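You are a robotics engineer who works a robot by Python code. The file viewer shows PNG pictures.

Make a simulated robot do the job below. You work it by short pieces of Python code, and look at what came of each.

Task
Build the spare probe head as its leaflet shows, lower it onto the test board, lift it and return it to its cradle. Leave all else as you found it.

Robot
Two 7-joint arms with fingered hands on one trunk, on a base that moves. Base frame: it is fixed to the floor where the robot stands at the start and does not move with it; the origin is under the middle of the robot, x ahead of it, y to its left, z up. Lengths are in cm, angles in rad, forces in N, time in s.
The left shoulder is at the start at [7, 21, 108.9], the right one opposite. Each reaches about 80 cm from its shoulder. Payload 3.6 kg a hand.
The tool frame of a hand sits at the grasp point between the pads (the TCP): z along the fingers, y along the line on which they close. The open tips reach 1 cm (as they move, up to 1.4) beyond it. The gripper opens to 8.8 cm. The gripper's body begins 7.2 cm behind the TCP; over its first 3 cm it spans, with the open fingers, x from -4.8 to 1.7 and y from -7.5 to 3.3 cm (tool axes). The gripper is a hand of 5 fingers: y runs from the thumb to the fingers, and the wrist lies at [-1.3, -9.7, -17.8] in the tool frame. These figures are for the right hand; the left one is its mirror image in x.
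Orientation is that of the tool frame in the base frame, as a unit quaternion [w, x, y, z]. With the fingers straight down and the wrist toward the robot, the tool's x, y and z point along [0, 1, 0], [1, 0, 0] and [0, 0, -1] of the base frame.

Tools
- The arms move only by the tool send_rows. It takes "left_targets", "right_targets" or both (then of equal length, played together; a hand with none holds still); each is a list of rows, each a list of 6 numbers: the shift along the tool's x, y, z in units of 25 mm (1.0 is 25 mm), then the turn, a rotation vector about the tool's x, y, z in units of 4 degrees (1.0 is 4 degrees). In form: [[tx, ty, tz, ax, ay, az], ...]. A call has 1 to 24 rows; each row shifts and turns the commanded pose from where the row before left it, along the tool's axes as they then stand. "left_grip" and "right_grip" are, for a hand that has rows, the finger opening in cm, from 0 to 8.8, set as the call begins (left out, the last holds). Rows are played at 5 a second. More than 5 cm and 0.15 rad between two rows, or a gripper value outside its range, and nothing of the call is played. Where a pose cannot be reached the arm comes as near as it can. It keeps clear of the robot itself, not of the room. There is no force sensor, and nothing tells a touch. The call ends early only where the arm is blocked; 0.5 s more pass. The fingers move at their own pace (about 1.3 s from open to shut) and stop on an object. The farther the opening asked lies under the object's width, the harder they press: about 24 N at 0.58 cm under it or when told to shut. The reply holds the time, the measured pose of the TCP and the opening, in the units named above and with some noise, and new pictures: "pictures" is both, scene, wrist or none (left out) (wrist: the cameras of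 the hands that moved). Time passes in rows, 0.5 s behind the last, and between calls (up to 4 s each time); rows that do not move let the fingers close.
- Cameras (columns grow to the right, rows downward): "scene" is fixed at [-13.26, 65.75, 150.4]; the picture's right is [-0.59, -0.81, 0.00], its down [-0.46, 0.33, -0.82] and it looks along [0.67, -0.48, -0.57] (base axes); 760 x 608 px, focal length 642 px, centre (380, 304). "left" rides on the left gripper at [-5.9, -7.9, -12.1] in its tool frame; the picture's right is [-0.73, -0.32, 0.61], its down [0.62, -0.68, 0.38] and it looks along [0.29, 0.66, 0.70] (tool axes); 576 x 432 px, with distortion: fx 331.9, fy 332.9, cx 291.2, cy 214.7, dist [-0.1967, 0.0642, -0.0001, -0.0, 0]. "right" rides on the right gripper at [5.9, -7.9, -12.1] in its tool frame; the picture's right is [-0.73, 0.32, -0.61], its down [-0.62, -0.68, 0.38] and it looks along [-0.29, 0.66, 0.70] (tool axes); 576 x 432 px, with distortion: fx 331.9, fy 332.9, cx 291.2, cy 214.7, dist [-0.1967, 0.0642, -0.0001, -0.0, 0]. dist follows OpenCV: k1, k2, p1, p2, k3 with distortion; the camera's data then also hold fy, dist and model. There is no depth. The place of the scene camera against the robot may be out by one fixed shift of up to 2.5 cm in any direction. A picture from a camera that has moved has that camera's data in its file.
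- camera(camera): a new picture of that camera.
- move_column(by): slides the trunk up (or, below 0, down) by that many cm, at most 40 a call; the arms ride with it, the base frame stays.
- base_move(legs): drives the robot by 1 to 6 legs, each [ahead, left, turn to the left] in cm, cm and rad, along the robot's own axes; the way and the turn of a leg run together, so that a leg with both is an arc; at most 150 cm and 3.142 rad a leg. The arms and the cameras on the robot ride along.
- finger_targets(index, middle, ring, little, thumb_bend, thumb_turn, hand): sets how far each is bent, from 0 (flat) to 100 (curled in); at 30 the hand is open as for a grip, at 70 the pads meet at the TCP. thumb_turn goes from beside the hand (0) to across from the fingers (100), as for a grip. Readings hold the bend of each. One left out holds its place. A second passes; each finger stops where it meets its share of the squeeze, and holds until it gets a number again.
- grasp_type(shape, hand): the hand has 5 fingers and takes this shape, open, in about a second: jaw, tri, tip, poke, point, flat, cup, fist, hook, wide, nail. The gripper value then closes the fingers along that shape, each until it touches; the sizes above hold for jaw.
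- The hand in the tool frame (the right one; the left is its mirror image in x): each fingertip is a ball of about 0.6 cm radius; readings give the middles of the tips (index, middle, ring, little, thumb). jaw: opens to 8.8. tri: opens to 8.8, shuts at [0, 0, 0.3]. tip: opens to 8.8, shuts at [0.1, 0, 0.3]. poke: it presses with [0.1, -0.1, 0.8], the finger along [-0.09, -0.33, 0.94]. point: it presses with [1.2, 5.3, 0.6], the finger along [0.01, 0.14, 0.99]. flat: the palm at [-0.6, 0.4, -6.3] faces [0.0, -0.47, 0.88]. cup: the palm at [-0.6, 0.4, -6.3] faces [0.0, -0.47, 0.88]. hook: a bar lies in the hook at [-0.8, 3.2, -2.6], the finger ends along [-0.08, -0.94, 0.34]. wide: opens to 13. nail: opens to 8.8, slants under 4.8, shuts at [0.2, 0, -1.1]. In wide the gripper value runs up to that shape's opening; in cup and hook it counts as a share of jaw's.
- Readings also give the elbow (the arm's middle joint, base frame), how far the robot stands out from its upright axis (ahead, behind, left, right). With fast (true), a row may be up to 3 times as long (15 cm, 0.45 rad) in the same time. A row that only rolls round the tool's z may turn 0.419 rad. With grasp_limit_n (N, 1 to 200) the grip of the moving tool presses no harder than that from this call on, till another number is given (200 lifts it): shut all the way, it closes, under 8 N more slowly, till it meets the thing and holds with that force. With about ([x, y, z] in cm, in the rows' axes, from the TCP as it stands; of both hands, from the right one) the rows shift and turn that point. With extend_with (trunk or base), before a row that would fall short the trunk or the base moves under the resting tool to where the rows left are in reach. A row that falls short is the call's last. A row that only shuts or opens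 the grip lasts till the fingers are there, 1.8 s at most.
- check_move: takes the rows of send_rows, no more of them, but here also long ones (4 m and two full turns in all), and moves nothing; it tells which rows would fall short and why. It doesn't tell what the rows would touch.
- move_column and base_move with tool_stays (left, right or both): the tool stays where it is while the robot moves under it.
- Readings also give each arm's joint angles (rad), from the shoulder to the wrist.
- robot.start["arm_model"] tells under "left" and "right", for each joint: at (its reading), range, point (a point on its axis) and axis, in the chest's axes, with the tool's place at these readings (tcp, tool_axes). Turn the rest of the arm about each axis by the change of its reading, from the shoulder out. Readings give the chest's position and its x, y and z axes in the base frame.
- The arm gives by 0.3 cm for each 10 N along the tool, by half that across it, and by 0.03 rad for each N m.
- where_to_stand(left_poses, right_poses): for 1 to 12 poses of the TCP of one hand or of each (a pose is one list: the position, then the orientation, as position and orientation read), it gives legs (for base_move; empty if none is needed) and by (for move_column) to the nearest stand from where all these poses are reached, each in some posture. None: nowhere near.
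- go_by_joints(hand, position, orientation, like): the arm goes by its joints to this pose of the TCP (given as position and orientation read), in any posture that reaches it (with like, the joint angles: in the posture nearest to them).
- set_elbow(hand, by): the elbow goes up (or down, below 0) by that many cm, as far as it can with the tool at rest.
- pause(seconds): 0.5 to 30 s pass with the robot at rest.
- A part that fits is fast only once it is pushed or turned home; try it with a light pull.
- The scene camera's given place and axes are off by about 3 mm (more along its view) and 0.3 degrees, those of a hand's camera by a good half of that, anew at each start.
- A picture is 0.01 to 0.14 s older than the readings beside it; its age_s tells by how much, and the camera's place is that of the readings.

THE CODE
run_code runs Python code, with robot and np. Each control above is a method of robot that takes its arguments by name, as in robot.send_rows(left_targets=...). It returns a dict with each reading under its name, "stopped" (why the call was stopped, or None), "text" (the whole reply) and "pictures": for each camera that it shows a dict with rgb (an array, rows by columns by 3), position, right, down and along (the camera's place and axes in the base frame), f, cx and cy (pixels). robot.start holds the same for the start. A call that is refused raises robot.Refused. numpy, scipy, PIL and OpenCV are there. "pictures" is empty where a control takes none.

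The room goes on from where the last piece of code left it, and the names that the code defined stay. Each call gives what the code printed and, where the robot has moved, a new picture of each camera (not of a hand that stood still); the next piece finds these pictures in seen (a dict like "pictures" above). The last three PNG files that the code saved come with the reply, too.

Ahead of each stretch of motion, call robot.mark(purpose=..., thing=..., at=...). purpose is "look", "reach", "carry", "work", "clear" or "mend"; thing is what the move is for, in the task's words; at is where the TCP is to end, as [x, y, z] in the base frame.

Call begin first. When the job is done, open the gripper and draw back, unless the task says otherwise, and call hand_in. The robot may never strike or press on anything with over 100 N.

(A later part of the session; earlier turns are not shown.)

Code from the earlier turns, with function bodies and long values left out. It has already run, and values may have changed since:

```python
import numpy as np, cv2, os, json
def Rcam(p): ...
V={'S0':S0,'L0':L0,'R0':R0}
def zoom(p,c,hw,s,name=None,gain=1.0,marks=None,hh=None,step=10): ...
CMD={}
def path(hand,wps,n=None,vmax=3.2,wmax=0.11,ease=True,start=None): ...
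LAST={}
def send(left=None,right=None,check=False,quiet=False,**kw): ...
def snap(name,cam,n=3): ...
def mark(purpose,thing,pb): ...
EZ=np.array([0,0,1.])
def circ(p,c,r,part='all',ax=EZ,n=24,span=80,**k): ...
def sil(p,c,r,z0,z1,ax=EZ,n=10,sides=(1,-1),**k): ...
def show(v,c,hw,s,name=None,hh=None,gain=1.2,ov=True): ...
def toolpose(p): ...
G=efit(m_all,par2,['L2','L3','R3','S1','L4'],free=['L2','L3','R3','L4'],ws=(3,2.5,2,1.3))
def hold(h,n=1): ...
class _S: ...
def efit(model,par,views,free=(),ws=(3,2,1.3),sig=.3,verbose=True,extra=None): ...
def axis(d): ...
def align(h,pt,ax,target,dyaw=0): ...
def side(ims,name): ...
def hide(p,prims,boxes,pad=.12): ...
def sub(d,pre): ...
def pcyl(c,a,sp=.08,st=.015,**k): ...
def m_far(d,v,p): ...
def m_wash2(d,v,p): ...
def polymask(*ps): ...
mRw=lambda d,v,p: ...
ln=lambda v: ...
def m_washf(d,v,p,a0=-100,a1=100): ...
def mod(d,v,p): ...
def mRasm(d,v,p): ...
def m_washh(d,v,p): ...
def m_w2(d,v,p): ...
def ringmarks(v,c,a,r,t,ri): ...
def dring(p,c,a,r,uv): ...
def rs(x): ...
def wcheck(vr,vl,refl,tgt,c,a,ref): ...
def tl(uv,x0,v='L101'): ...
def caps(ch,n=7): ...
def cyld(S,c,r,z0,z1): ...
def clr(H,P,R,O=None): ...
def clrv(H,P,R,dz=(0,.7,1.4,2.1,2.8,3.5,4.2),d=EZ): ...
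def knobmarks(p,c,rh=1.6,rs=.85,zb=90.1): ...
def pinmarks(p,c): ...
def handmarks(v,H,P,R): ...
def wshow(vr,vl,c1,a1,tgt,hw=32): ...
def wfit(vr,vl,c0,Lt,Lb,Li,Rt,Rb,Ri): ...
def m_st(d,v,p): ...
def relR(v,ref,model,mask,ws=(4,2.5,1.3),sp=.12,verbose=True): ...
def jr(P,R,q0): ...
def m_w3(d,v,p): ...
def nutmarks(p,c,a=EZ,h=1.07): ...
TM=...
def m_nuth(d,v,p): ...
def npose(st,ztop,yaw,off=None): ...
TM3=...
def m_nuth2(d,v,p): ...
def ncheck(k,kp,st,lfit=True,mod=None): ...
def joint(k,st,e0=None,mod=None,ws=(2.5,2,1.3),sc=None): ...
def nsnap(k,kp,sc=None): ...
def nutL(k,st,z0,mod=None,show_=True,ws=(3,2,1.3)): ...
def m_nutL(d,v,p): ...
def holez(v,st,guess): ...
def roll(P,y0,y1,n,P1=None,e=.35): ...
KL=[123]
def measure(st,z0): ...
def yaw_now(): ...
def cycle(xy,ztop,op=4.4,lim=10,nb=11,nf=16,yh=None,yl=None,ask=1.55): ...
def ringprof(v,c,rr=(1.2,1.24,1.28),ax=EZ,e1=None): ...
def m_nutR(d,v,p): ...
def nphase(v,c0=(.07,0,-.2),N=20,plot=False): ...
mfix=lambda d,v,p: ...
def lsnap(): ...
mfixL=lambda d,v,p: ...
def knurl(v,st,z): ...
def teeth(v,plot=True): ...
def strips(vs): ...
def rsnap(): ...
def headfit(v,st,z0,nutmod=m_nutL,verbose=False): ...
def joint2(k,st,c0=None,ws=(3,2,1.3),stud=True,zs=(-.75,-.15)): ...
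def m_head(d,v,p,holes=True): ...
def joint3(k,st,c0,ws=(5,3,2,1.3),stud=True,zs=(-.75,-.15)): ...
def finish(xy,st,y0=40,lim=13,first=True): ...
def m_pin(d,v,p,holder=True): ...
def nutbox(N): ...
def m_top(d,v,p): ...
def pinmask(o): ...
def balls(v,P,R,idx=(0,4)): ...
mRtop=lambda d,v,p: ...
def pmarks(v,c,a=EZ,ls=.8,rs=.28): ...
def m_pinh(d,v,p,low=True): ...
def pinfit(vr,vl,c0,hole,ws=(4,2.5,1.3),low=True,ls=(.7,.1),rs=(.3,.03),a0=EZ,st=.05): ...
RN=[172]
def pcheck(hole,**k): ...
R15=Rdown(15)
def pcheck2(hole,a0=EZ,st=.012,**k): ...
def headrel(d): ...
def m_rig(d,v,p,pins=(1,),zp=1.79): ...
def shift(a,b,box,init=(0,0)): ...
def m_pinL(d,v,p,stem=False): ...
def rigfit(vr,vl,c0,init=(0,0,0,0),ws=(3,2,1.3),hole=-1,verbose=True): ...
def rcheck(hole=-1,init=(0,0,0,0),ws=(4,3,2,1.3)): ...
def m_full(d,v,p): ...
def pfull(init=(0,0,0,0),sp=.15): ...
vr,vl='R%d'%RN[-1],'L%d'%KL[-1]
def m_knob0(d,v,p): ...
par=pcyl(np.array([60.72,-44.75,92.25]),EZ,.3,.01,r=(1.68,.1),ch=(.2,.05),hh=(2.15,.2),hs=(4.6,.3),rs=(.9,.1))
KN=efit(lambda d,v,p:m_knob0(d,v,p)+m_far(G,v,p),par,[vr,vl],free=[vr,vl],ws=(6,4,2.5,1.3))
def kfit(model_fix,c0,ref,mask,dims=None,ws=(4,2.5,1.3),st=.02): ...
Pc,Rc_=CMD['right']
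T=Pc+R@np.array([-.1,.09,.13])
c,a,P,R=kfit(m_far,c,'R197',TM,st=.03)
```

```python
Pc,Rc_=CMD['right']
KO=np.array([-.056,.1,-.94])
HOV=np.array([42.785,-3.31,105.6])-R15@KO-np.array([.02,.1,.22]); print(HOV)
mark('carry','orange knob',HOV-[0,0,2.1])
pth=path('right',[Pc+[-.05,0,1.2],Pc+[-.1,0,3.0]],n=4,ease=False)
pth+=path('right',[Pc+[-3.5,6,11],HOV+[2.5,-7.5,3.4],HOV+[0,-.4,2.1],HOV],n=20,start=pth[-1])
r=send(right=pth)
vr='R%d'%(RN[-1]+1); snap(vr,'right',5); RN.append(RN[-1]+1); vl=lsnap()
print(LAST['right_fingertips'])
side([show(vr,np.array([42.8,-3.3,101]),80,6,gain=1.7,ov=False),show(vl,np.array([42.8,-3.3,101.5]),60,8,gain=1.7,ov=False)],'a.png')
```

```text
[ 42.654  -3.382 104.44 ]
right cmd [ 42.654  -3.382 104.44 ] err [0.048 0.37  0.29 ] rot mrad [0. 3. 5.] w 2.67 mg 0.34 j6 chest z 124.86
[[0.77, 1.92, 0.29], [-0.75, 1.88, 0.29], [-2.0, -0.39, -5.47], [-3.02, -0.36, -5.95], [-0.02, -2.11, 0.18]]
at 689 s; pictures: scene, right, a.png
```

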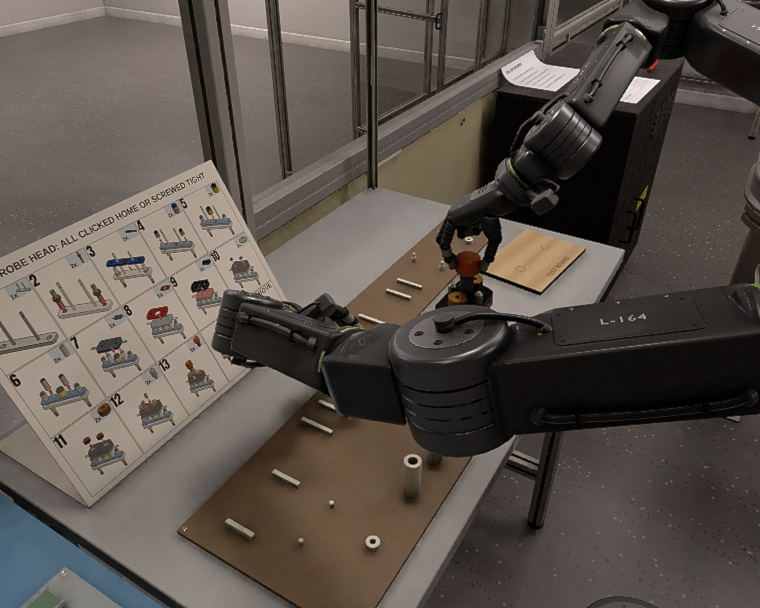

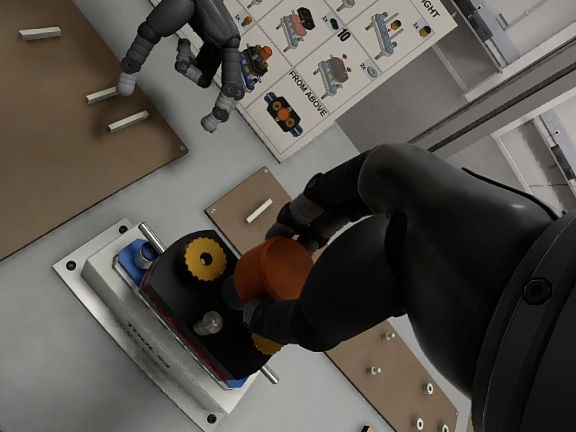

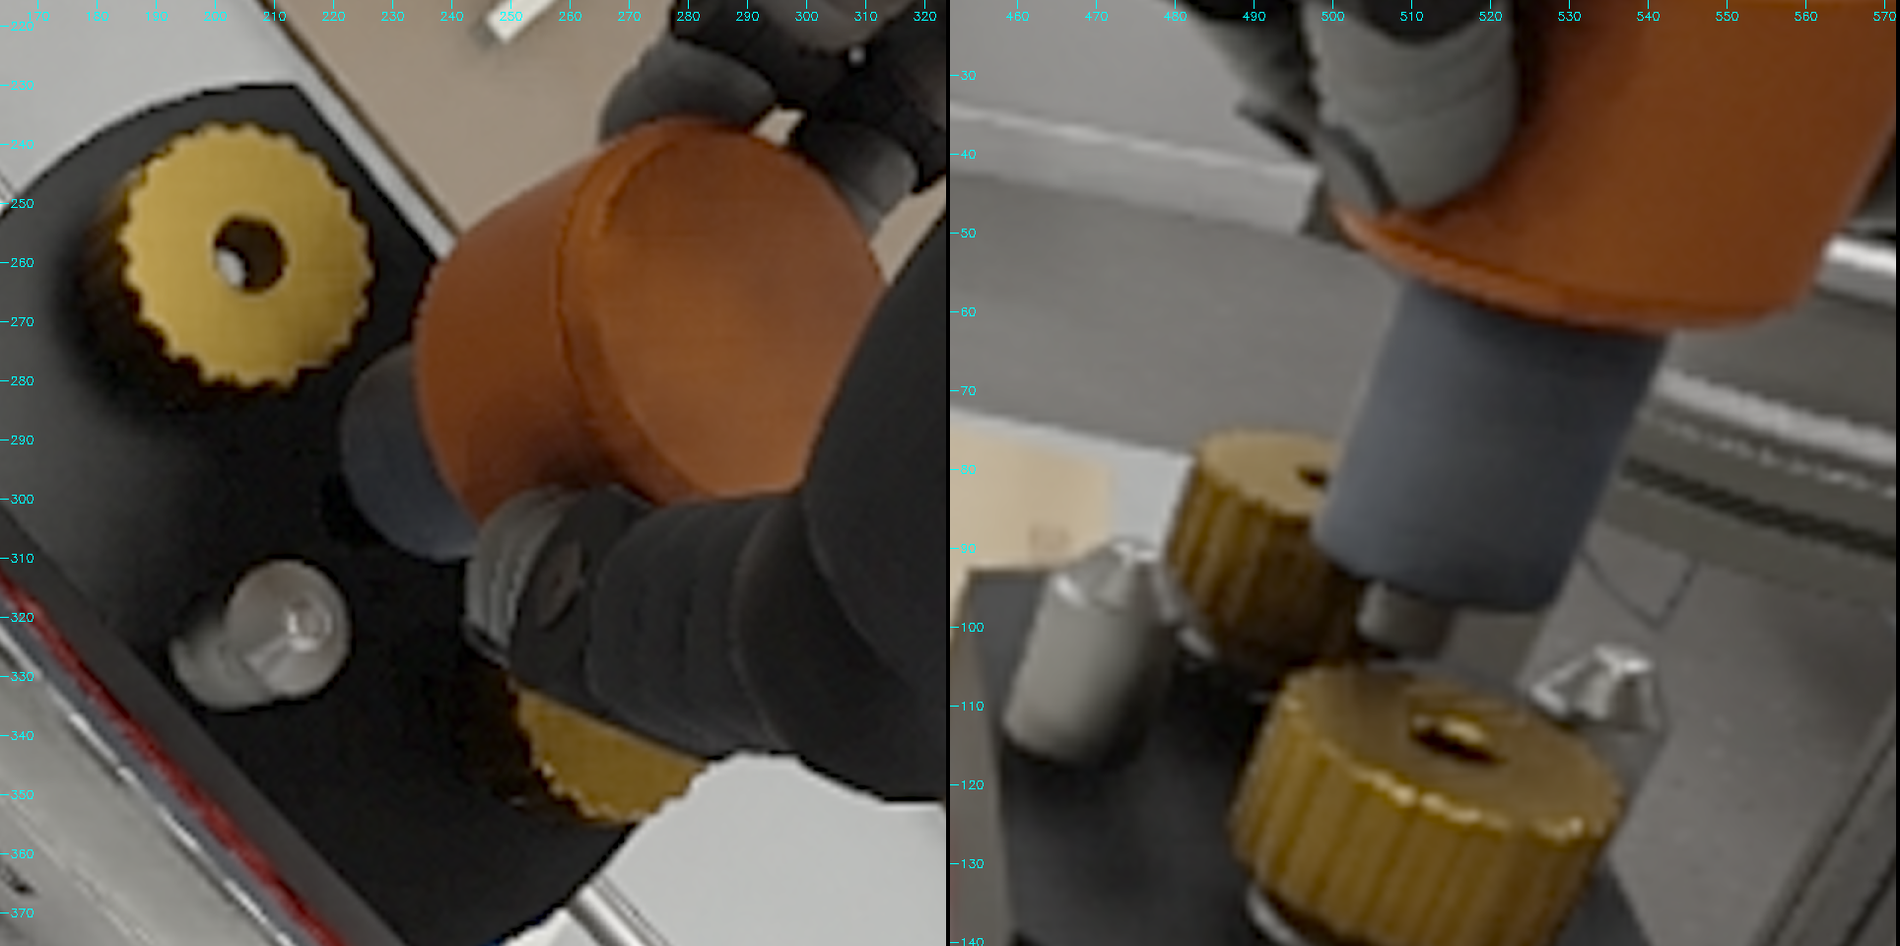

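```python
print(type(TM),TM.dtype,TM.shape,TM.max(),TM[300,400],TM[50,50])
TK=np.maximum(TM,TM3).astype(np.uint8).copy()
cv2.fillPoly(TK,[np.array([(218,290),(222,275),(232,268),(236,255),(262,238),(262,225),(285,200),(330,200),(330,340),(270,345),(240,328),(238,314),(224,308)],np.int32)],int(TM.max()))
TK=TK.astype(TM.dtype)
vr,vl='R%d'%RN[-1],'L%d'%KL[-1]
V[vr]['mask']=TK
efit(mfix,{k:(x,0) for k,x in G.items()},[vr],free=[vr],ws=(6,4,2.5,1.3))
KD=dict(r=1.707,ch=.148,hh=2.23,hs=4.8,rs=.97,ls=.75,rt=.37)
def m_knob(d,v,p,stem=True,low=True):
    c=np.array([d['kx'],d['ky'],d['kz']]); a=axis(dict(tx=d['ktx'],ty=d['kty'])); k=dict(nomask=1); D=dict(KD); D.update(sub(d,'k_')); r=D['r']
    if p['cam']=='right':
        return [circ(p,c,r-D['ch'],(-178,-125),ax=a,n=10,**k),sil(p,c,r,-D['hh']+.3,-.35,ax=a,n=8,sides=(-1,),**k),circ(p,c-a*D['hh'],r,(-70,25),ax=a,n=14,**k),circ(p,c-a*D['hs'],D['rs'],(-60,50),ax=a,n=10,**k)]
    o=[circ(p,c-a*D['hh'],r-.06,'front',ax=a,n=14,span=60,**k),sil(p,c,D['rs'],-D['hs']+(.15 if low else 1.7),-D['hh']-.6,ax=a,n=10 if low else 4,**k),sil(p,c,r,-D['hh']+.25,-1.0,ax=a,n=5,sides=(1,),wt=.5,**k)]
    if low: o+=[circ(p,c-a*D['hs'],D['rs'],'front',ax=a,n=12,span=70,**k)]
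    if stem: o+=[sil(p,c,D['rt'],-D['hs']-D['ls']+.08,-D['hs']-.35,ax=a,n=4,**k),circ(p,c-a*(D['hs']+D['ls']),D['rt'],'front',ax=a,n=6,span=55,**k)]
    return o
def kpar(c,a=EZ,sp=.15,st=.03): return {'k'+k:x for k,x in pcyl(c,a,sp,st).items()}
def kboxes(d):
    c=np.array([d['kx'],d['ky'],d['kz']]); return [(c-[0,0,3.5],np.eye(3),(1.,1.,1.4)),(c-[0,0,1.1],np.eye(3),(2.6,1.8,1.2)),(c-[0,0,5.1],np.eye(3),(.42,.42,.5))]
def knobfit(vr,vl,c0,stem=True,low=True,dims={},init=(-.03,-.06,0,0),ws=(4,2.5,1.3),a0=EZ,st=.03):
    for v,sp,sr in ((vr,.06,.002),(vl,.02,.0006)): V[v]['prior']=(V[v]['position'].copy(),Rcam(V[v])); V[v]['sp']=sp; V[v]['sr']=sr
    par=pfull(init); par.update(zF=(1.83,0),zN=(1.81,0)); par.update(kpar(c0,a0,st=st)); par.update({'k_'+k:(KD[k],s) for k,s in dims.items()})
    def mm(d,v,p):
        top=m_full(d,v,p)
        if p['cam']=='left': top=hide(p,top,kboxes(d))
        return m_knob(d,v,p,stem,low)+top+mfix(G,v,p)
    d=efit(mm,par,[vr,vl],free=[vr,vl],ws=ws); cb,Rb=headrel(d); c=np.array([d['kx'],d['ky'],d['kz']]); a=axis(dict(tx=d['ktx'],ty=d['kty'])); P,R=toolpose(V[vr]); D=dict(KD); D.update(sub(d,'k_'))
    print('tool-cmd',P-V[vr]['cmd'][0],'in hand',R.T@(c-P),R.T@a,'\nplate frame: top',Rb.T@(c-cb),'stem end',Rb.T@(c-a*(D['hs']+D['ls'])-cb),'shaft end',Rb.T@(c-a*D['hs']-cb),'axis',Rb.T@a)
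    side([show(vr,np.array([42.8,-3.3,101]),70,7,gain=1.7),show(vl,np.array([42.8,-3.3,101]),55,9,gain=1.7)],'a.png'); return c,a,cb,Rb,d
P,R=toolpose(V[vr])
c,a,cb,Rb,d=knobfit(vr,vl,P+R@np.array([-.05,0,-.94]),dims=dict(hh=.1,hs=.1,rs=.05,ls=.2,rt=.05,r=.02),ws=(6,4,2.5,1.3))
```

```text
<class 'numpy.ndarray'> bool (432, 576) True True False
R199 n92 med0.09
   R199 dpose [-0.025 -0.077  0.016] [-3.2  1.9 -1. ]
R199 n268 med0.16 | L198 n294 med0.19
  b_x=42.782(8) b_y=-3.308(10) b_z=98.630(10) b_a=0.003(1) b_p=0.003(1) b_r=0.004(1) kx=42.712(14) ky=-3.060(21) kz=105.689(19) ktx=0.032(3) kty=-0.016(5) k_hh=2.164(19) k_hs=4.740(17) k_rs=0.960(4) k_ls=0.608(15) k_rt=0.418(11) k_r=1.687(10)
   R199 dpose [ 0.034  0.02  -0.001] [-0.6  0.9 -0.1]
   L198 dpose [-0.007  0.001  0.013] [ 0.  -0.3 -0.3]
tool-cmd [0.026 0.314 0.291] in hand [-0.003  0.03  -0.958] [-0.025  0.024 -0.999] 
plate frame: top [-0.088  0.278  7.058] stem end [-0.246  0.34   1.712] shaft end [-0.228  0.333  2.32 ] axis [ 0.029 -0.012  0.999]
at 689 s; pictures: a.png
```

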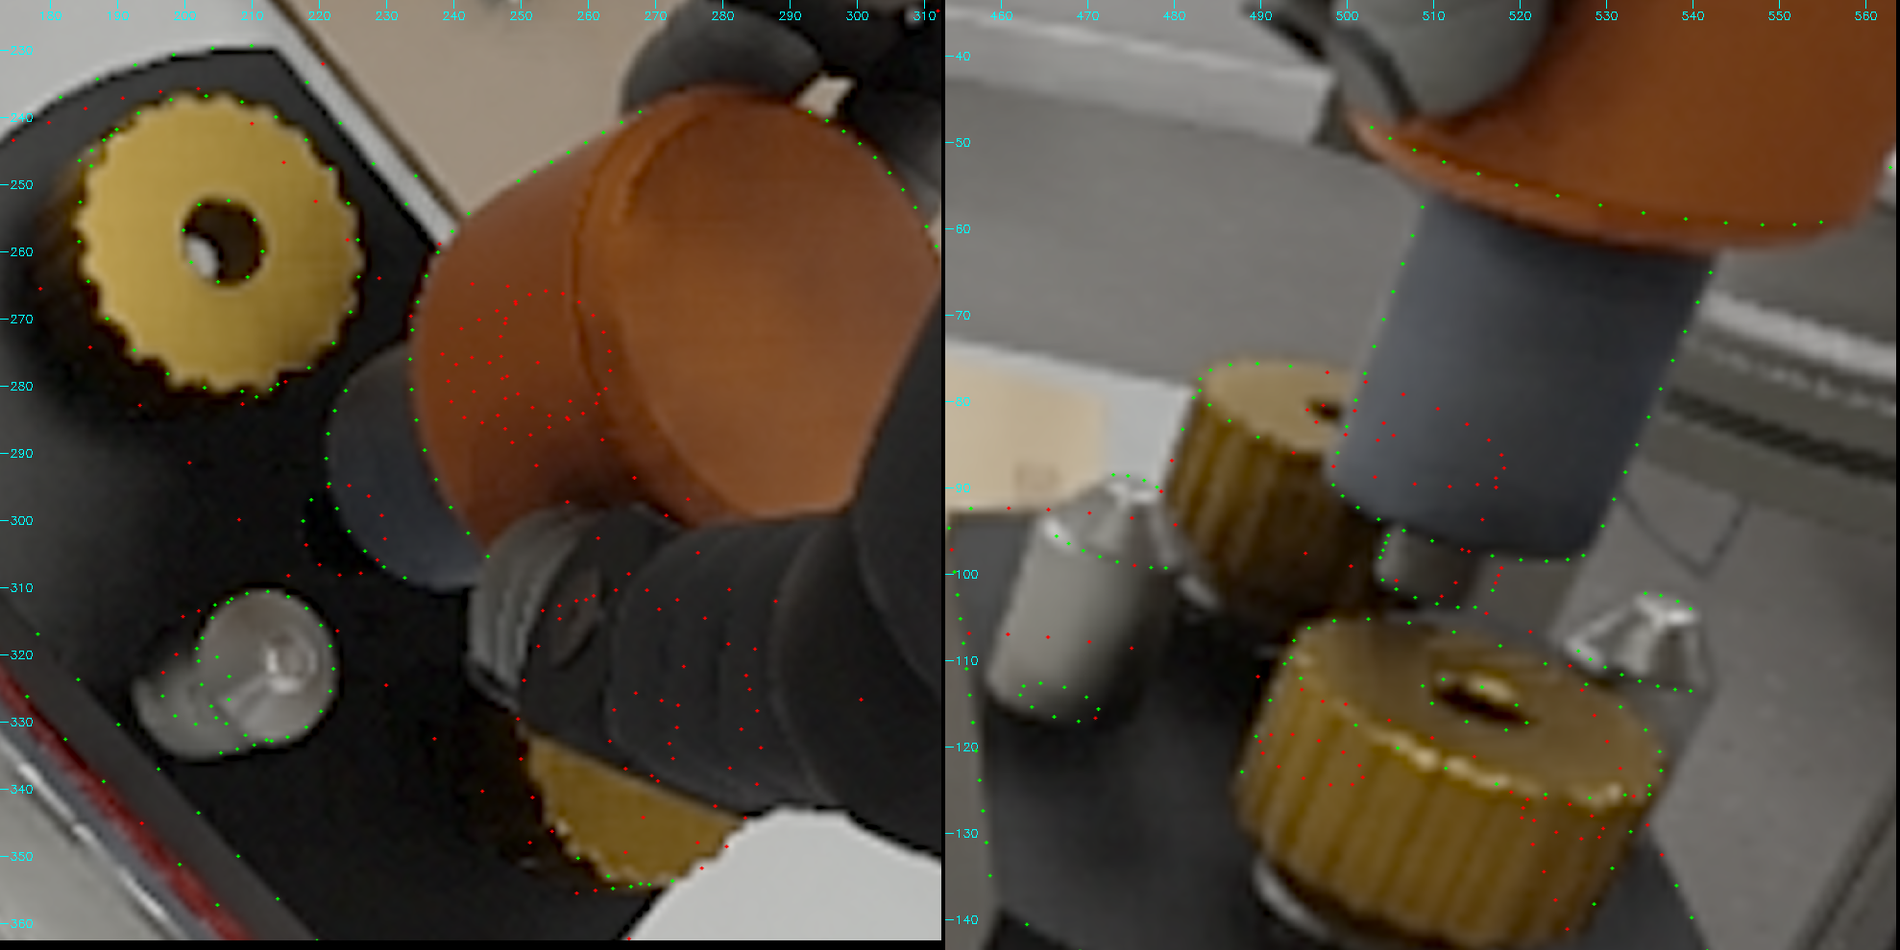

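```python
def m_knob(d,v,p,stem=True,low=True):
    c=np.array([d['kx'],d['ky'],d['kz']]); a=axis(dict(tx=d['ktx'],ty=d['kty'])); k=dict(nomask=1); D=dict(KD); D.update(sub(d,'k_')); r=D['r']
    if p['cam']=='right':
        return [circ(p,c,r-D['ch'],(-178,-125),ax=a,n=10,**k),sil(p,c,r,-D['hh']+.3,-.35,ax=a,n=8,sides=(-1,),**k),circ(p,c-a*D['hh'],r,(-70,25),ax=a,n=14,**k),circ(p,c-a*D['hs'],D['rs'],(-60,50),ax=a,n=10,**k)]
    o=[circ(p,c-a*D['hh'],r,(-40,50),ax=a,n=12,wt=.6,**k),sil(p,c,D['rs'],-D['hs']+(.15 if low else 1.7),-D['hh']-.7,ax=a,n=10 if low else 4,**k),sil(p,c,r,-D['hh']+.25,-1.0,ax=a,n=5,sides=(1,),wt=.5,**k)]
    if low: o+=[circ(p,c-a*D['hs'],D['rs'],'front',ax=a,n=12,span=70,**k)]
    if stem: o+=[sil(p,c,D['rt'],-D['hs']-D['ls']+.08,-D['hs']-.35,ax=a,n=4,**k),circ(p,c-a*(D['hs']+D['ls']),D['rt'],'front',ax=a,n=6,span=55,**k)]
    return o
KD.update(hh=2.16,hs=4.74,rs=.96,ls=.63,rt=.37,r=1.69)
c,a,cb,Rb,d=knobfit(vr,vl,c,a0=a,dims=dict(hh=.1,hs=.1,rs=.05,ls=.1,rt=.02,r=.02,ch=.03),ws=(2.5,1.3))
KD.update(sub(d,'k_')); print(KD)
zoom(V[vl],(510,98),16,28,'b.png',gain=2.4);
```

```text
R199 n268 med0.16 | L198 n295 med0.21
  b_x=42.784(8) b_y=-3.303(10) b_z=98.638(10) b_a=0.003(1) b_p=0.003(1) b_r=0.004(1) kx=42.675(16) ky=-3.018(22) kz=105.717(33) ktx=0.021(3) kty=-0.006(5) k_hh=2.156(32) k_hs=4.758(32) k_rs=0.963(4) k_ls=0.637(15) k_rt=0.376(11) k_r=1.668(11) k_ch=0.127(24)
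   R199 dpose [0.01  0.008 0.007] [-0.2  0.3 -0.1]
   L198 dpose [-0.001  0.001  0.009] [ 0.1 -0.2 -0.1]
tool-cmd [0.032 0.319 0.296] in hand [ 0.045 -0.002 -0.981] [-0.013  0.015 -1.   ] 
plate frame: top [-0.128  0.315  7.077] stem end [-0.225  0.324  1.683] shaft end [-0.214  0.323  2.32 ] axis [ 0.018 -0.002  1.   ]
{'r': np.float64(1.6683081309645986), 'ch': np.float64(0.1265994363491959), 'hh': np.float64(2.1559895932172015), 'hs': np.float64(4.757563235464328), 'rs': np.float64(0.962750941309246), 'ls': np.float64(0.6374163442450032), 'rt': np.float64(0.37641697000815133)}
at 689 s; pictures: a.png, b.png
```

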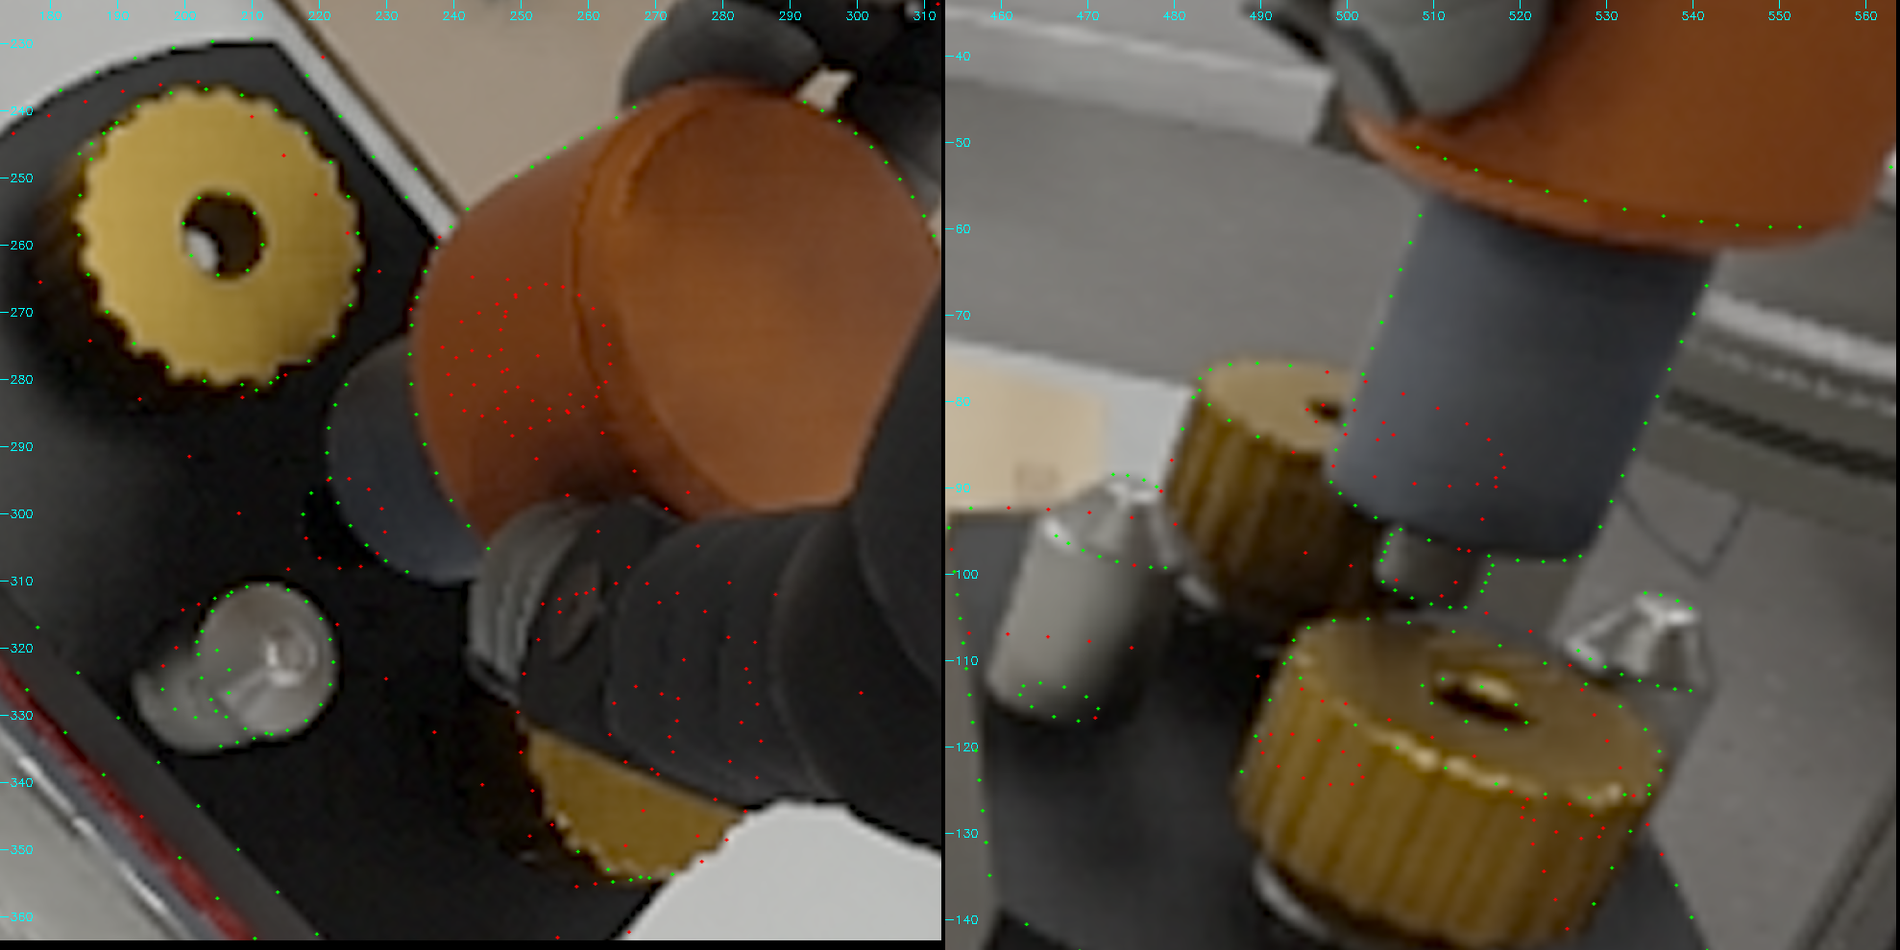

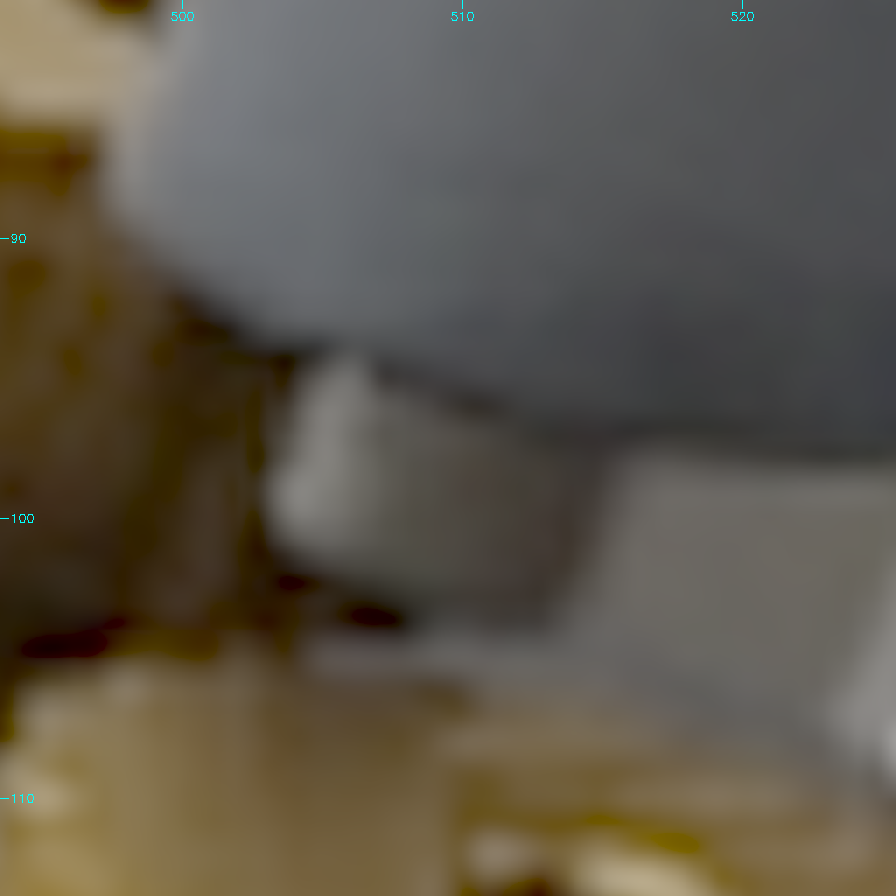

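```python
a_=np.array([.021,-.009,1.]); a_/=np.linalg.norm(a_)
se=c-a*(KD['hs']+KD['ls'])
Pn,Rn=align('right',se,a_,cb+[0,.06,.22]); print(Pn)
r=send(right=path('right',[(Pn+[0,0,.7],Rn),(Pn,Rn)],n=5))
KO=np.array([.03,.01,-.975])
def kcheck(stem=False,low=False,init=(-.03,-.06,0,0),st=.01,**k):
    vr='R%d'%(RN[-1]+1); snap(vr,'right',5); vl=lsnap(); P,R=relR(vr,'R%d'%RN[-1],mfix,TK,ws=(7,4,2.5,1.3),sp=.25,verbose=False); RN.append(RN[-1]+1)
    return knobfit(vr,vl,P+R@KO,stem=stem,low=low,init=init,st=st,**k)
c,a,cb,Rb,d=kcheck()
```

```text
[ 42.789  -3.601 102.979]
right cmd [ 42.789  -3.601 102.979] err [-0.036  0.114  0.171] rot mrad [3. 3. 5.] w 2.68 mg 0.33 j6 chest z 124.86
tool-cmd [0.003 0.09  0.153]
R200 n236 med0.13 | L199 n249 med0.19
  b_x=42.786(8) b_y=-3.297(10) b_z=98.635(10) b_a=0.005(1) b_p=0.003(1) b_r=0.005(1) kx=42.786(18) ky=-3.469(15) kz=104.138(14) ktx=-0.004(6) kty=0.006(6)
   R200 dpose [ 0.031 -0.003  0.002] [0.1 0.9 0.2]
   L199 dpose [-0.007  0.002  0.014] [ 0.  -0.3 -0.2]
tool-cmd [0.024 0.089 0.147] in hand [ 0.037 -0.    -1.013] [-0.005  0.012 -1.   ] 
plate frame: top [-0.016 -0.146  5.504] stem end [ 0.021 -0.203  0.11 ] shaft end [ 0.016 -0.196  0.747] axis [-0.007  0.011  1.   ]
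at 691 s; pictures: scene, right, a.png
```

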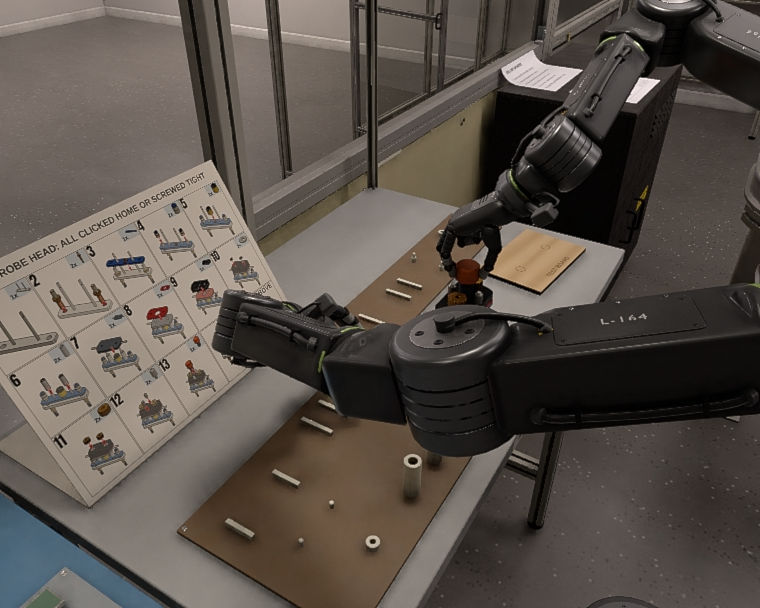

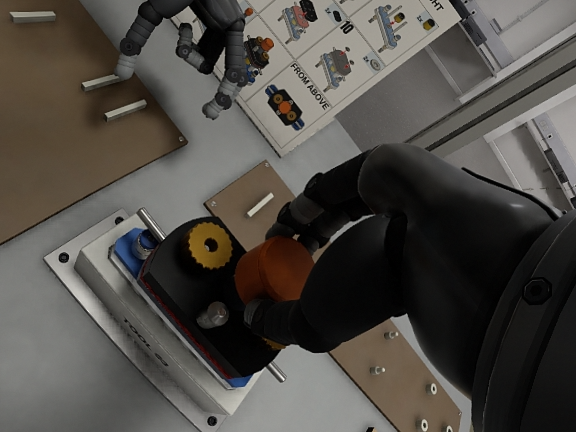

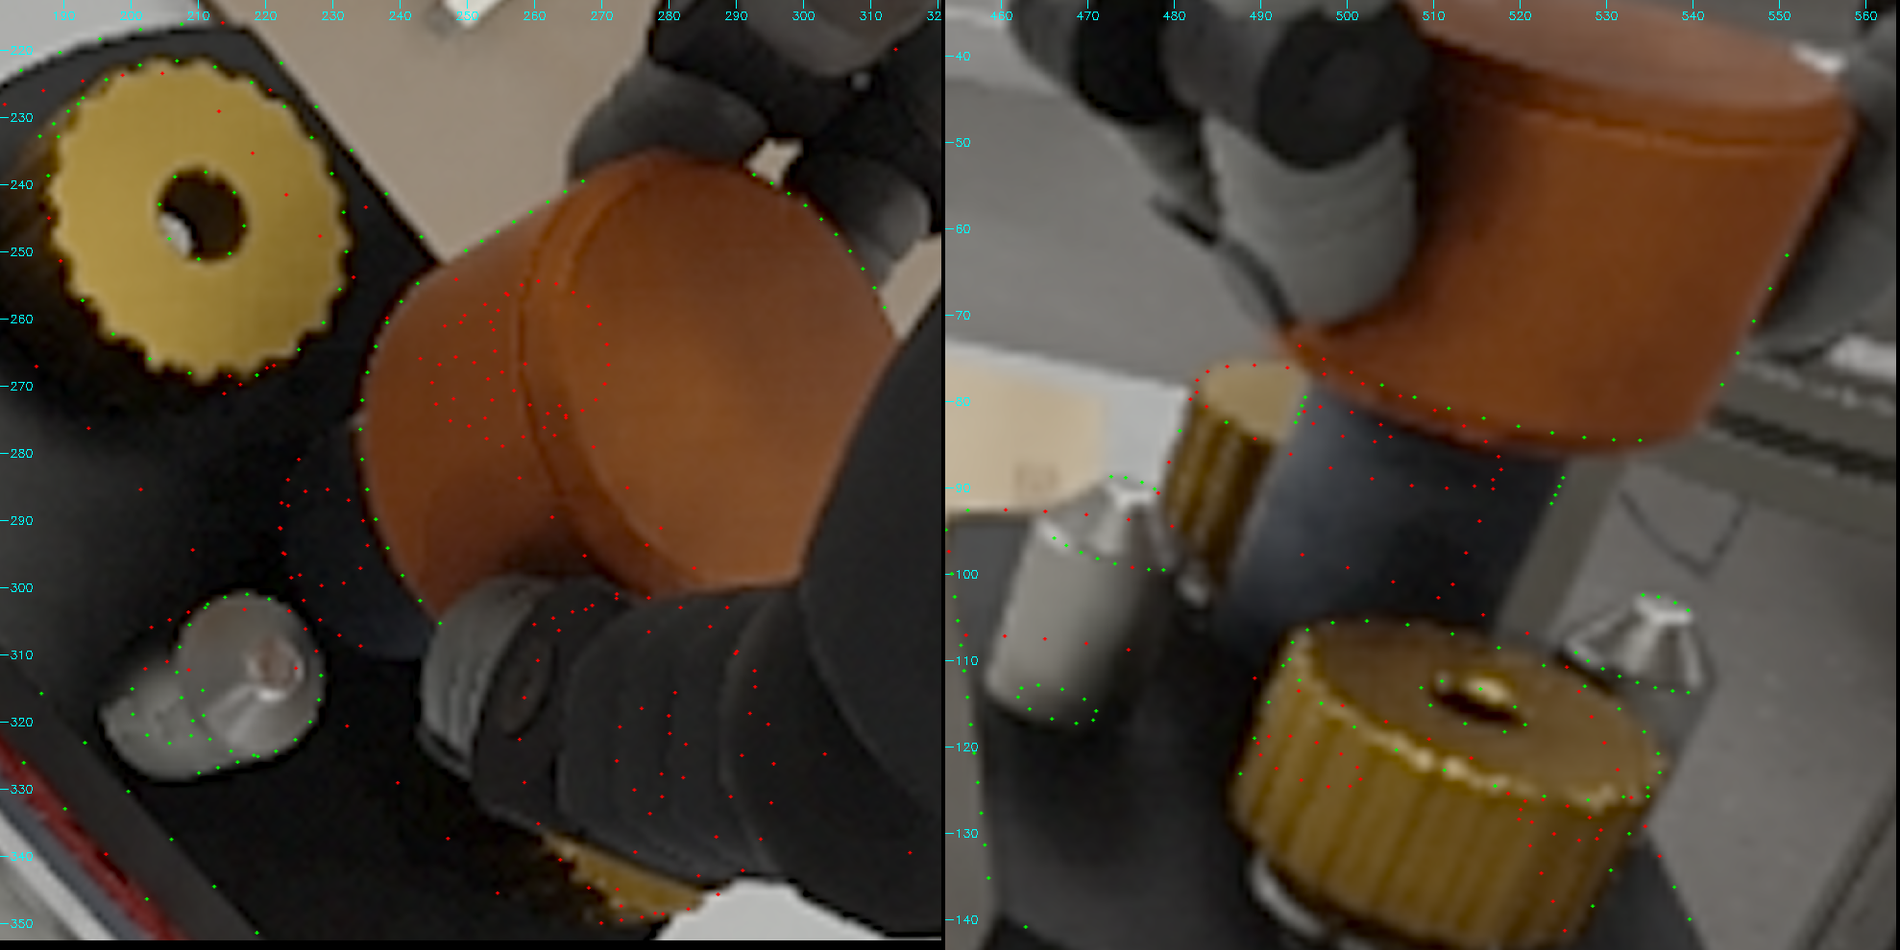

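```python
def m_knob(d,v,p,stem=True,low=True):
    c=np.array([d['kx'],d['ky'],d['kz']]); a=axis(dict(tx=d['ktx'],ty=d['kty'])); k=dict(nomask=1); D=dict(KD); D.update(sub(d,'k_')); r=D['r']
    if p['cam']=='right':
        return [circ(p,c,r-D['ch'],(-178,-125),ax=a,n=10,**k),sil(p,c,r,-D['hh']+.3,-.35,ax=a,n=8,sides=(-1,),**k),circ(p,c-a*D['hh'],r,(-70,25),ax=a,n=14,**k),circ(p,c-a*D['hs'],D['rs'],(-60,50),ax=a,n=10,**k)]
    z0=-D['hs']+.15 if low else max(-D['hs']+.3,99.95-c[2])
    o=[circ(p,c-a*D['hh'],r,(-40,50),ax=a,n=12,wt=.6,**k),sil(p,c,D['rs'],z0,-D['hh']-.7,ax=a,n=10,**k),sil(p,c,r,-D['hh']+.25,-1.0,ax=a,n=5,sides=(1,),wt=.5,**k)]
    if low: o+=[circ(p,c-a*D['hs'],D['rs'],'front',ax=a,n=12,span=70,**k)]
    return o
P,R=CMD['right']
r=send(right=path('right',[P+[-.01,.17,-.02]],n=2,ease=False))
KO=np.array([.035,0,-1.0])
c,a,cb,Rb,d=kcheck()
```

```text
right cmd [ 42.779  -3.431 102.959] err [ 0.244 -0.006  0.141] rot mrad [3. 3. 5.] w 2.68 mg 0.33 j6 chest z 124.86
tool-cmd [ 0.07  -0.012  0.175]
R201 n237 med0.14 | L200 n262 med0.20
  b_x=42.781(8) b_y=-3.297(10) b_z=98.630(10) b_a=0.005(1) b_p=0.002(1) b_r=0.006(1) kx=42.847(16) ky=-3.392(15) kz=104.132(14) ktx=-0.008(4) kty=0.005(6)
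   R201 dpose [ 0.036  0.014 -0.   ] [-0.4  0.9 -0. ]
   L200 dpose [-0.009 -0.001  0.009] [ 0.  -0.3 -0.2]
tool-cmd [ 0.095 -0.003  0.168] in hand [ 0.035 -0.001 -1.006] [-0.005  0.008 -1.   ] 
plate frame: top [ 0.056 -0.064  5.503] stem end [ 0.107 -0.124  0.109] shaft end [ 0.101 -0.117  0.746] axis [-0.009  0.011  1.   ]
at 692 s; pictures: scene, a.png
```

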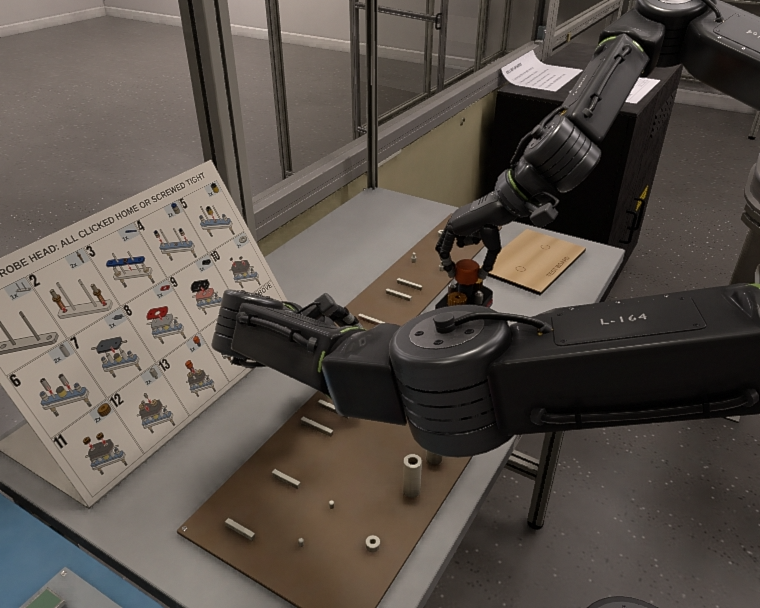

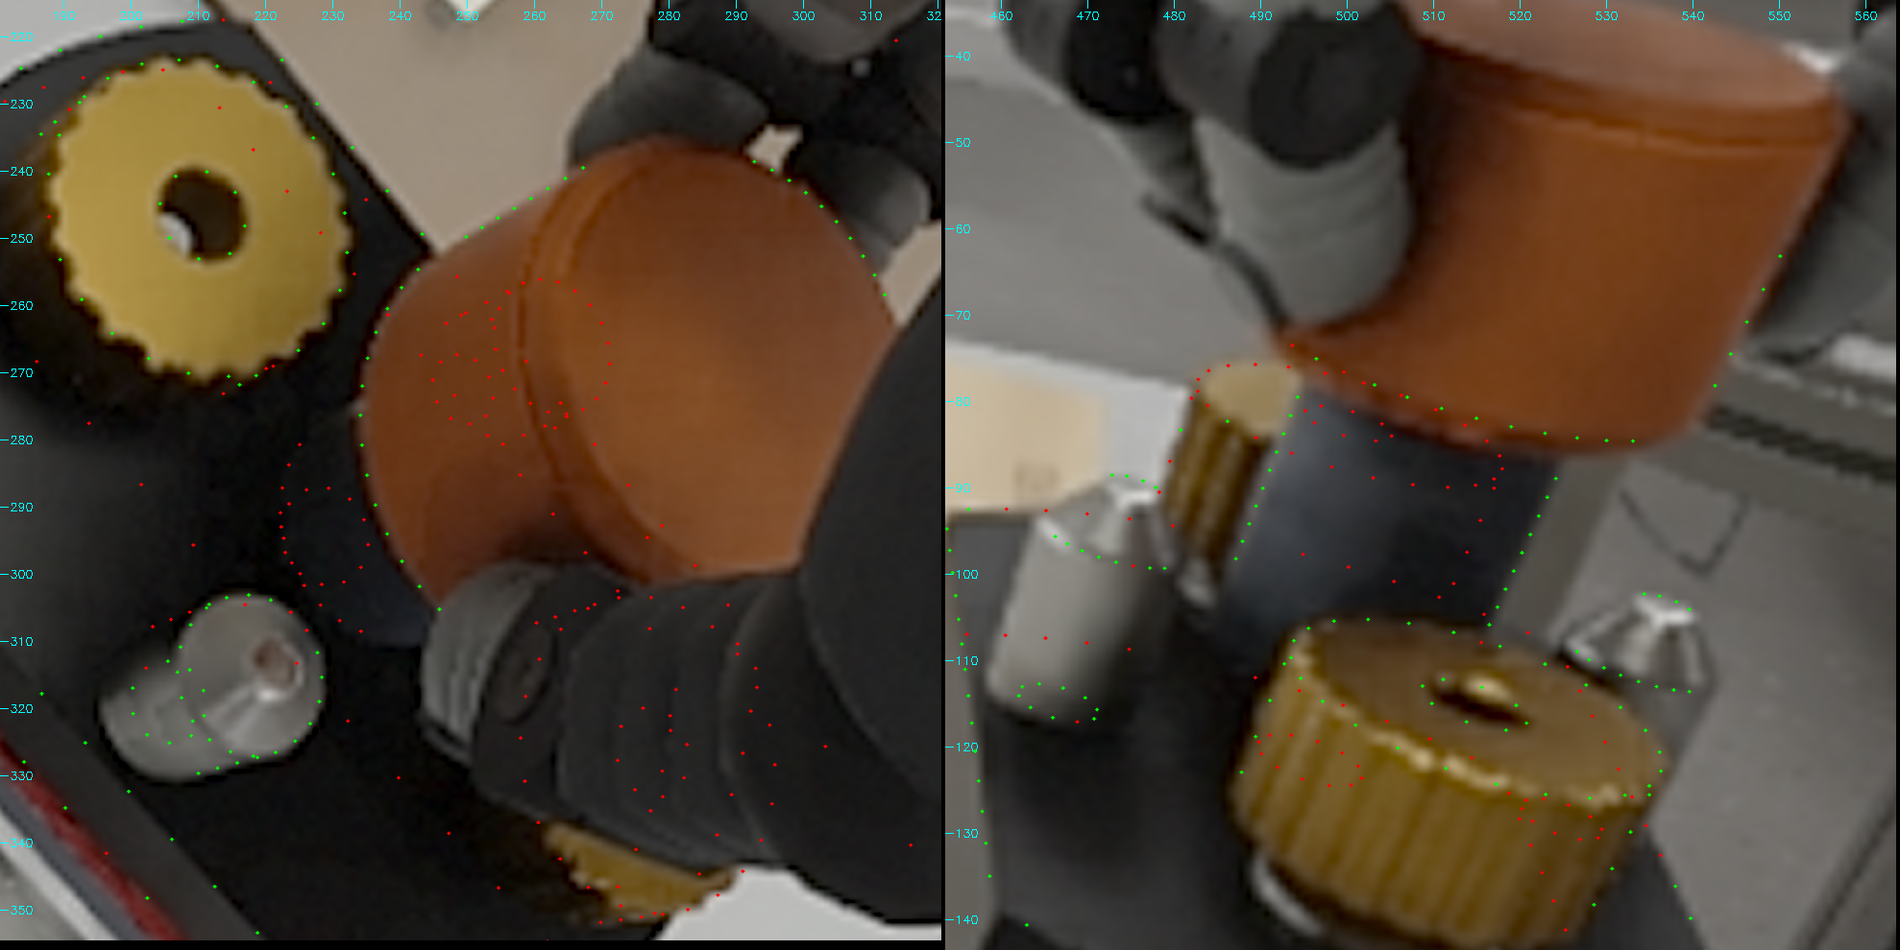

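```python
P,R=CMD['right']
T=P+[-.09,.08,0]
mark('work','orange knob: press into the centre hole',T-[0,0,1.2])
r=send(right=[(T,R),(T-[0,0,.05],R)]+path('right',[T-[0,0,.55]],n=3,ease=False,start=(T-[0,0,.05],R)))
c,a,cb,Rb,d=kcheck(st=.02)
```

```text
right cmd [ 42.689  -3.351 102.409] err [0.197 0.209 0.501] rot mrad [3. 3. 5.] w 2.68 mg 0.33 j6 chest z 124.86
tool-cmd [0.073 0.014 0.49 ]
R202 n233 med0.16 | L201 n261 med0.20
  b_x=42.782(8) b_y=-3.302(10) b_z=98.629(10) b_a=0.004(1) b_p=0.005(1) b_r=0.006(1) kx=42.777(16) ky=-3.286(16) kz=103.931(14) ktx=0.004(4) kty=0.003(7)
   R202 dpose [0.053 0.009 0.007] [-0.3  1.4 -0.1]
   L201 dpose [-0.012  0.003  0.015] [-0.  -0.5 -0.3]
tool-cmd [0.108 0.019 0.485] in hand [ 0.038  0.008 -1.037] [-0.01   0.019 -1.   ] 
plate frame: top [-0.032  0.045  5.301] stem end [-0.025  0.    -0.094] shaft end [-0.026  0.006  0.544] axis [-0.001  0.008  1.   ]
at 693 s; pictures: scene, a.png
```

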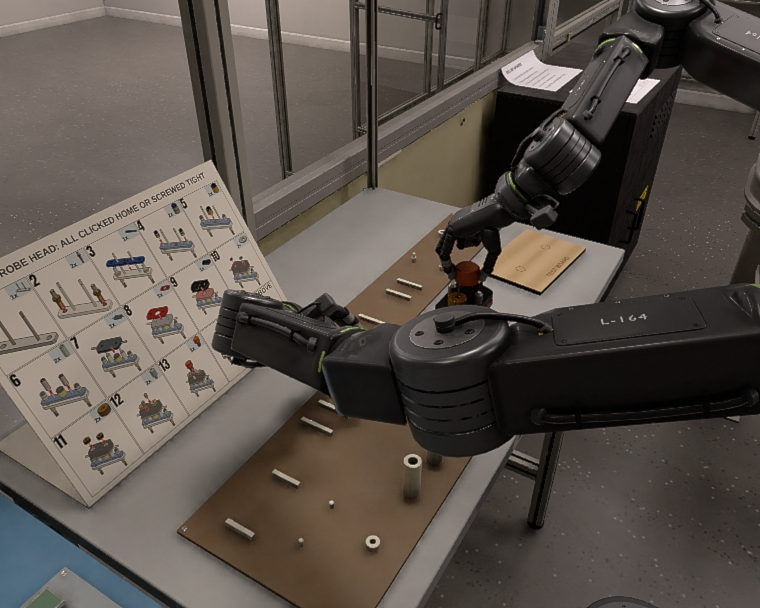

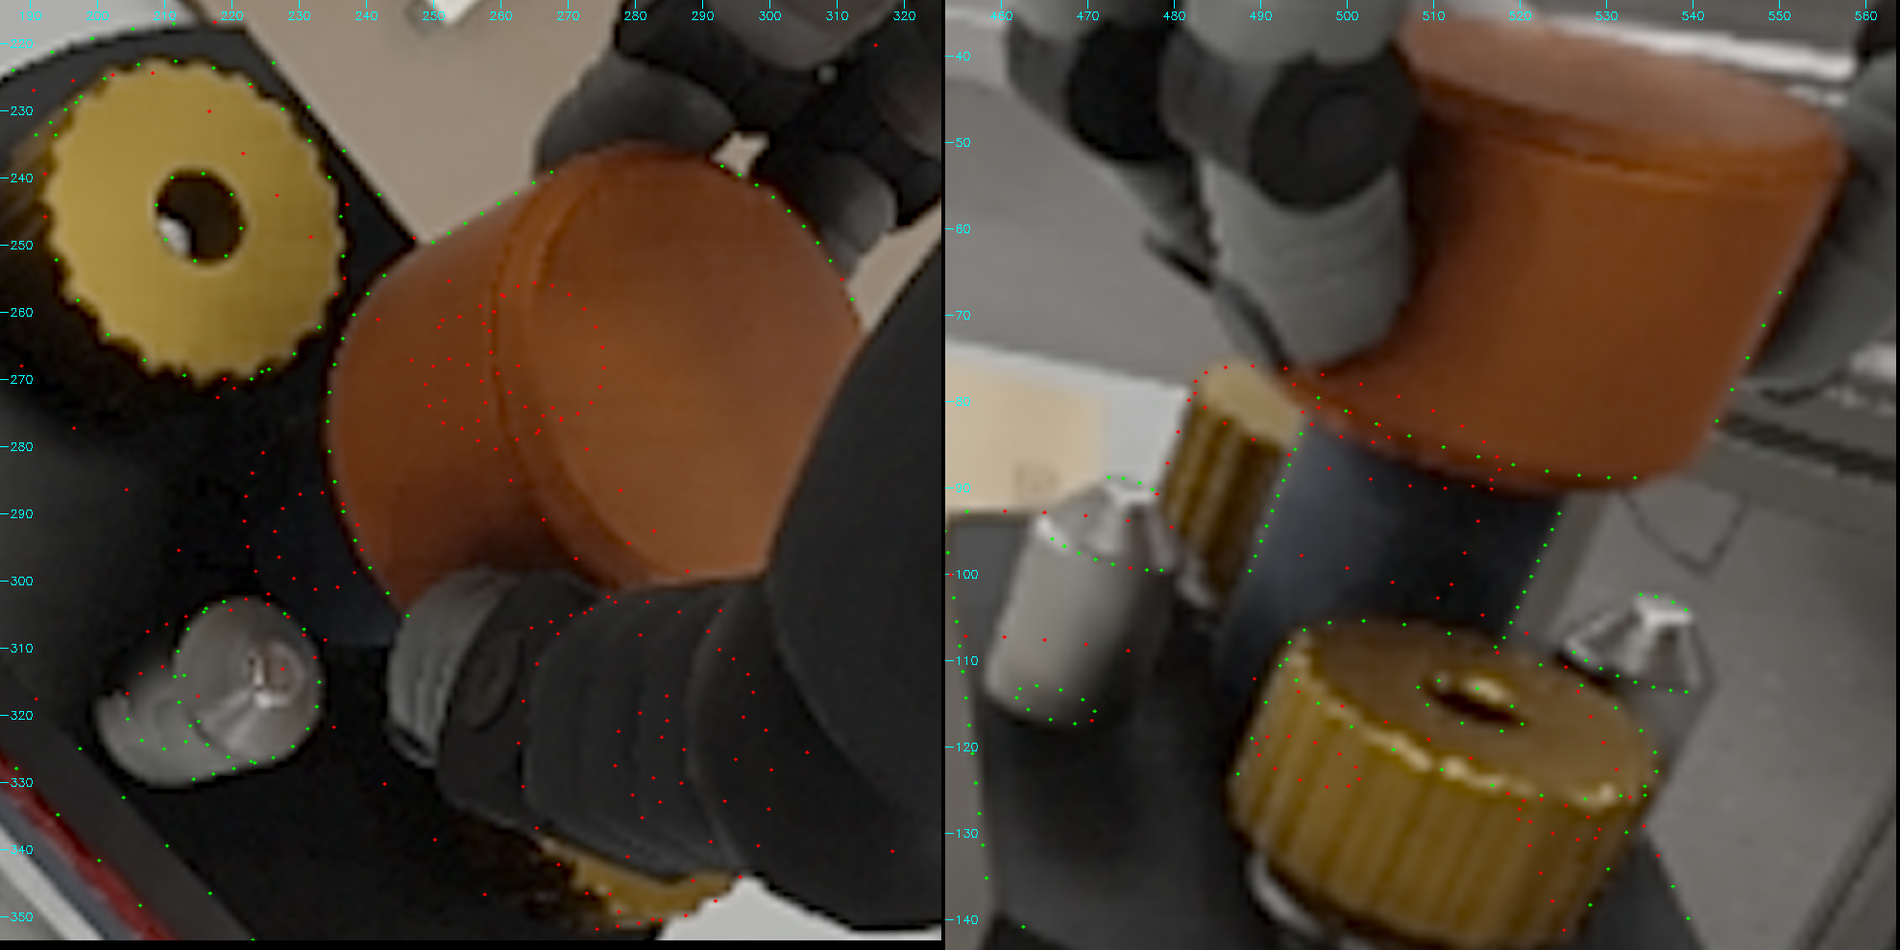

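```python
P,R=CMD['right']
r=send(right=path('right',[P+[.02,-.02,-.35]],n=2,ease=False))
KO=np.array([.035,0,-1.06])
c,a,cb,Rb,d=kcheck(st=.02)
```

```text
right cmd [ 42.709  -3.371 102.059] err [0.173 0.22  0.661] rot mrad [ 2. -1.  3.] w 2.76 mg 0.33 j6 chest z 124.89
tool-cmd [0.07  0.029 0.72 ]
R203 n236 med0.16 | L202 n262 med0.20
  b_x=42.788(8) b_y=-3.307(10) b_z=98.633(10) b_a=0.004(1) b_p=0.005(1) b_r=0.004(1) kx=42.771(15) ky=-3.283(15) kz=103.931(14) ktx=-0.000(4) kty=0.006(7)
   R203 dpose [0.034 0.009 0.005] [-0.2  0.9 -0.1]
   L202 dpose [-0.013  0.001  0.015] [ 0.1 -0.5 -0.2]
tool-cmd [0.093 0.034 0.718] in hand [ 0.048  0.006 -1.155] [-0.005  0.02  -1.   ] 
plate frame: top [-0.041  0.048  5.298] stem end [-0.015 -0.008 -0.097] shaft end [-0.018 -0.001  0.54 ] axis [-0.005  0.01   1.   ]
at 694 s; pictures: scene, a.png
```

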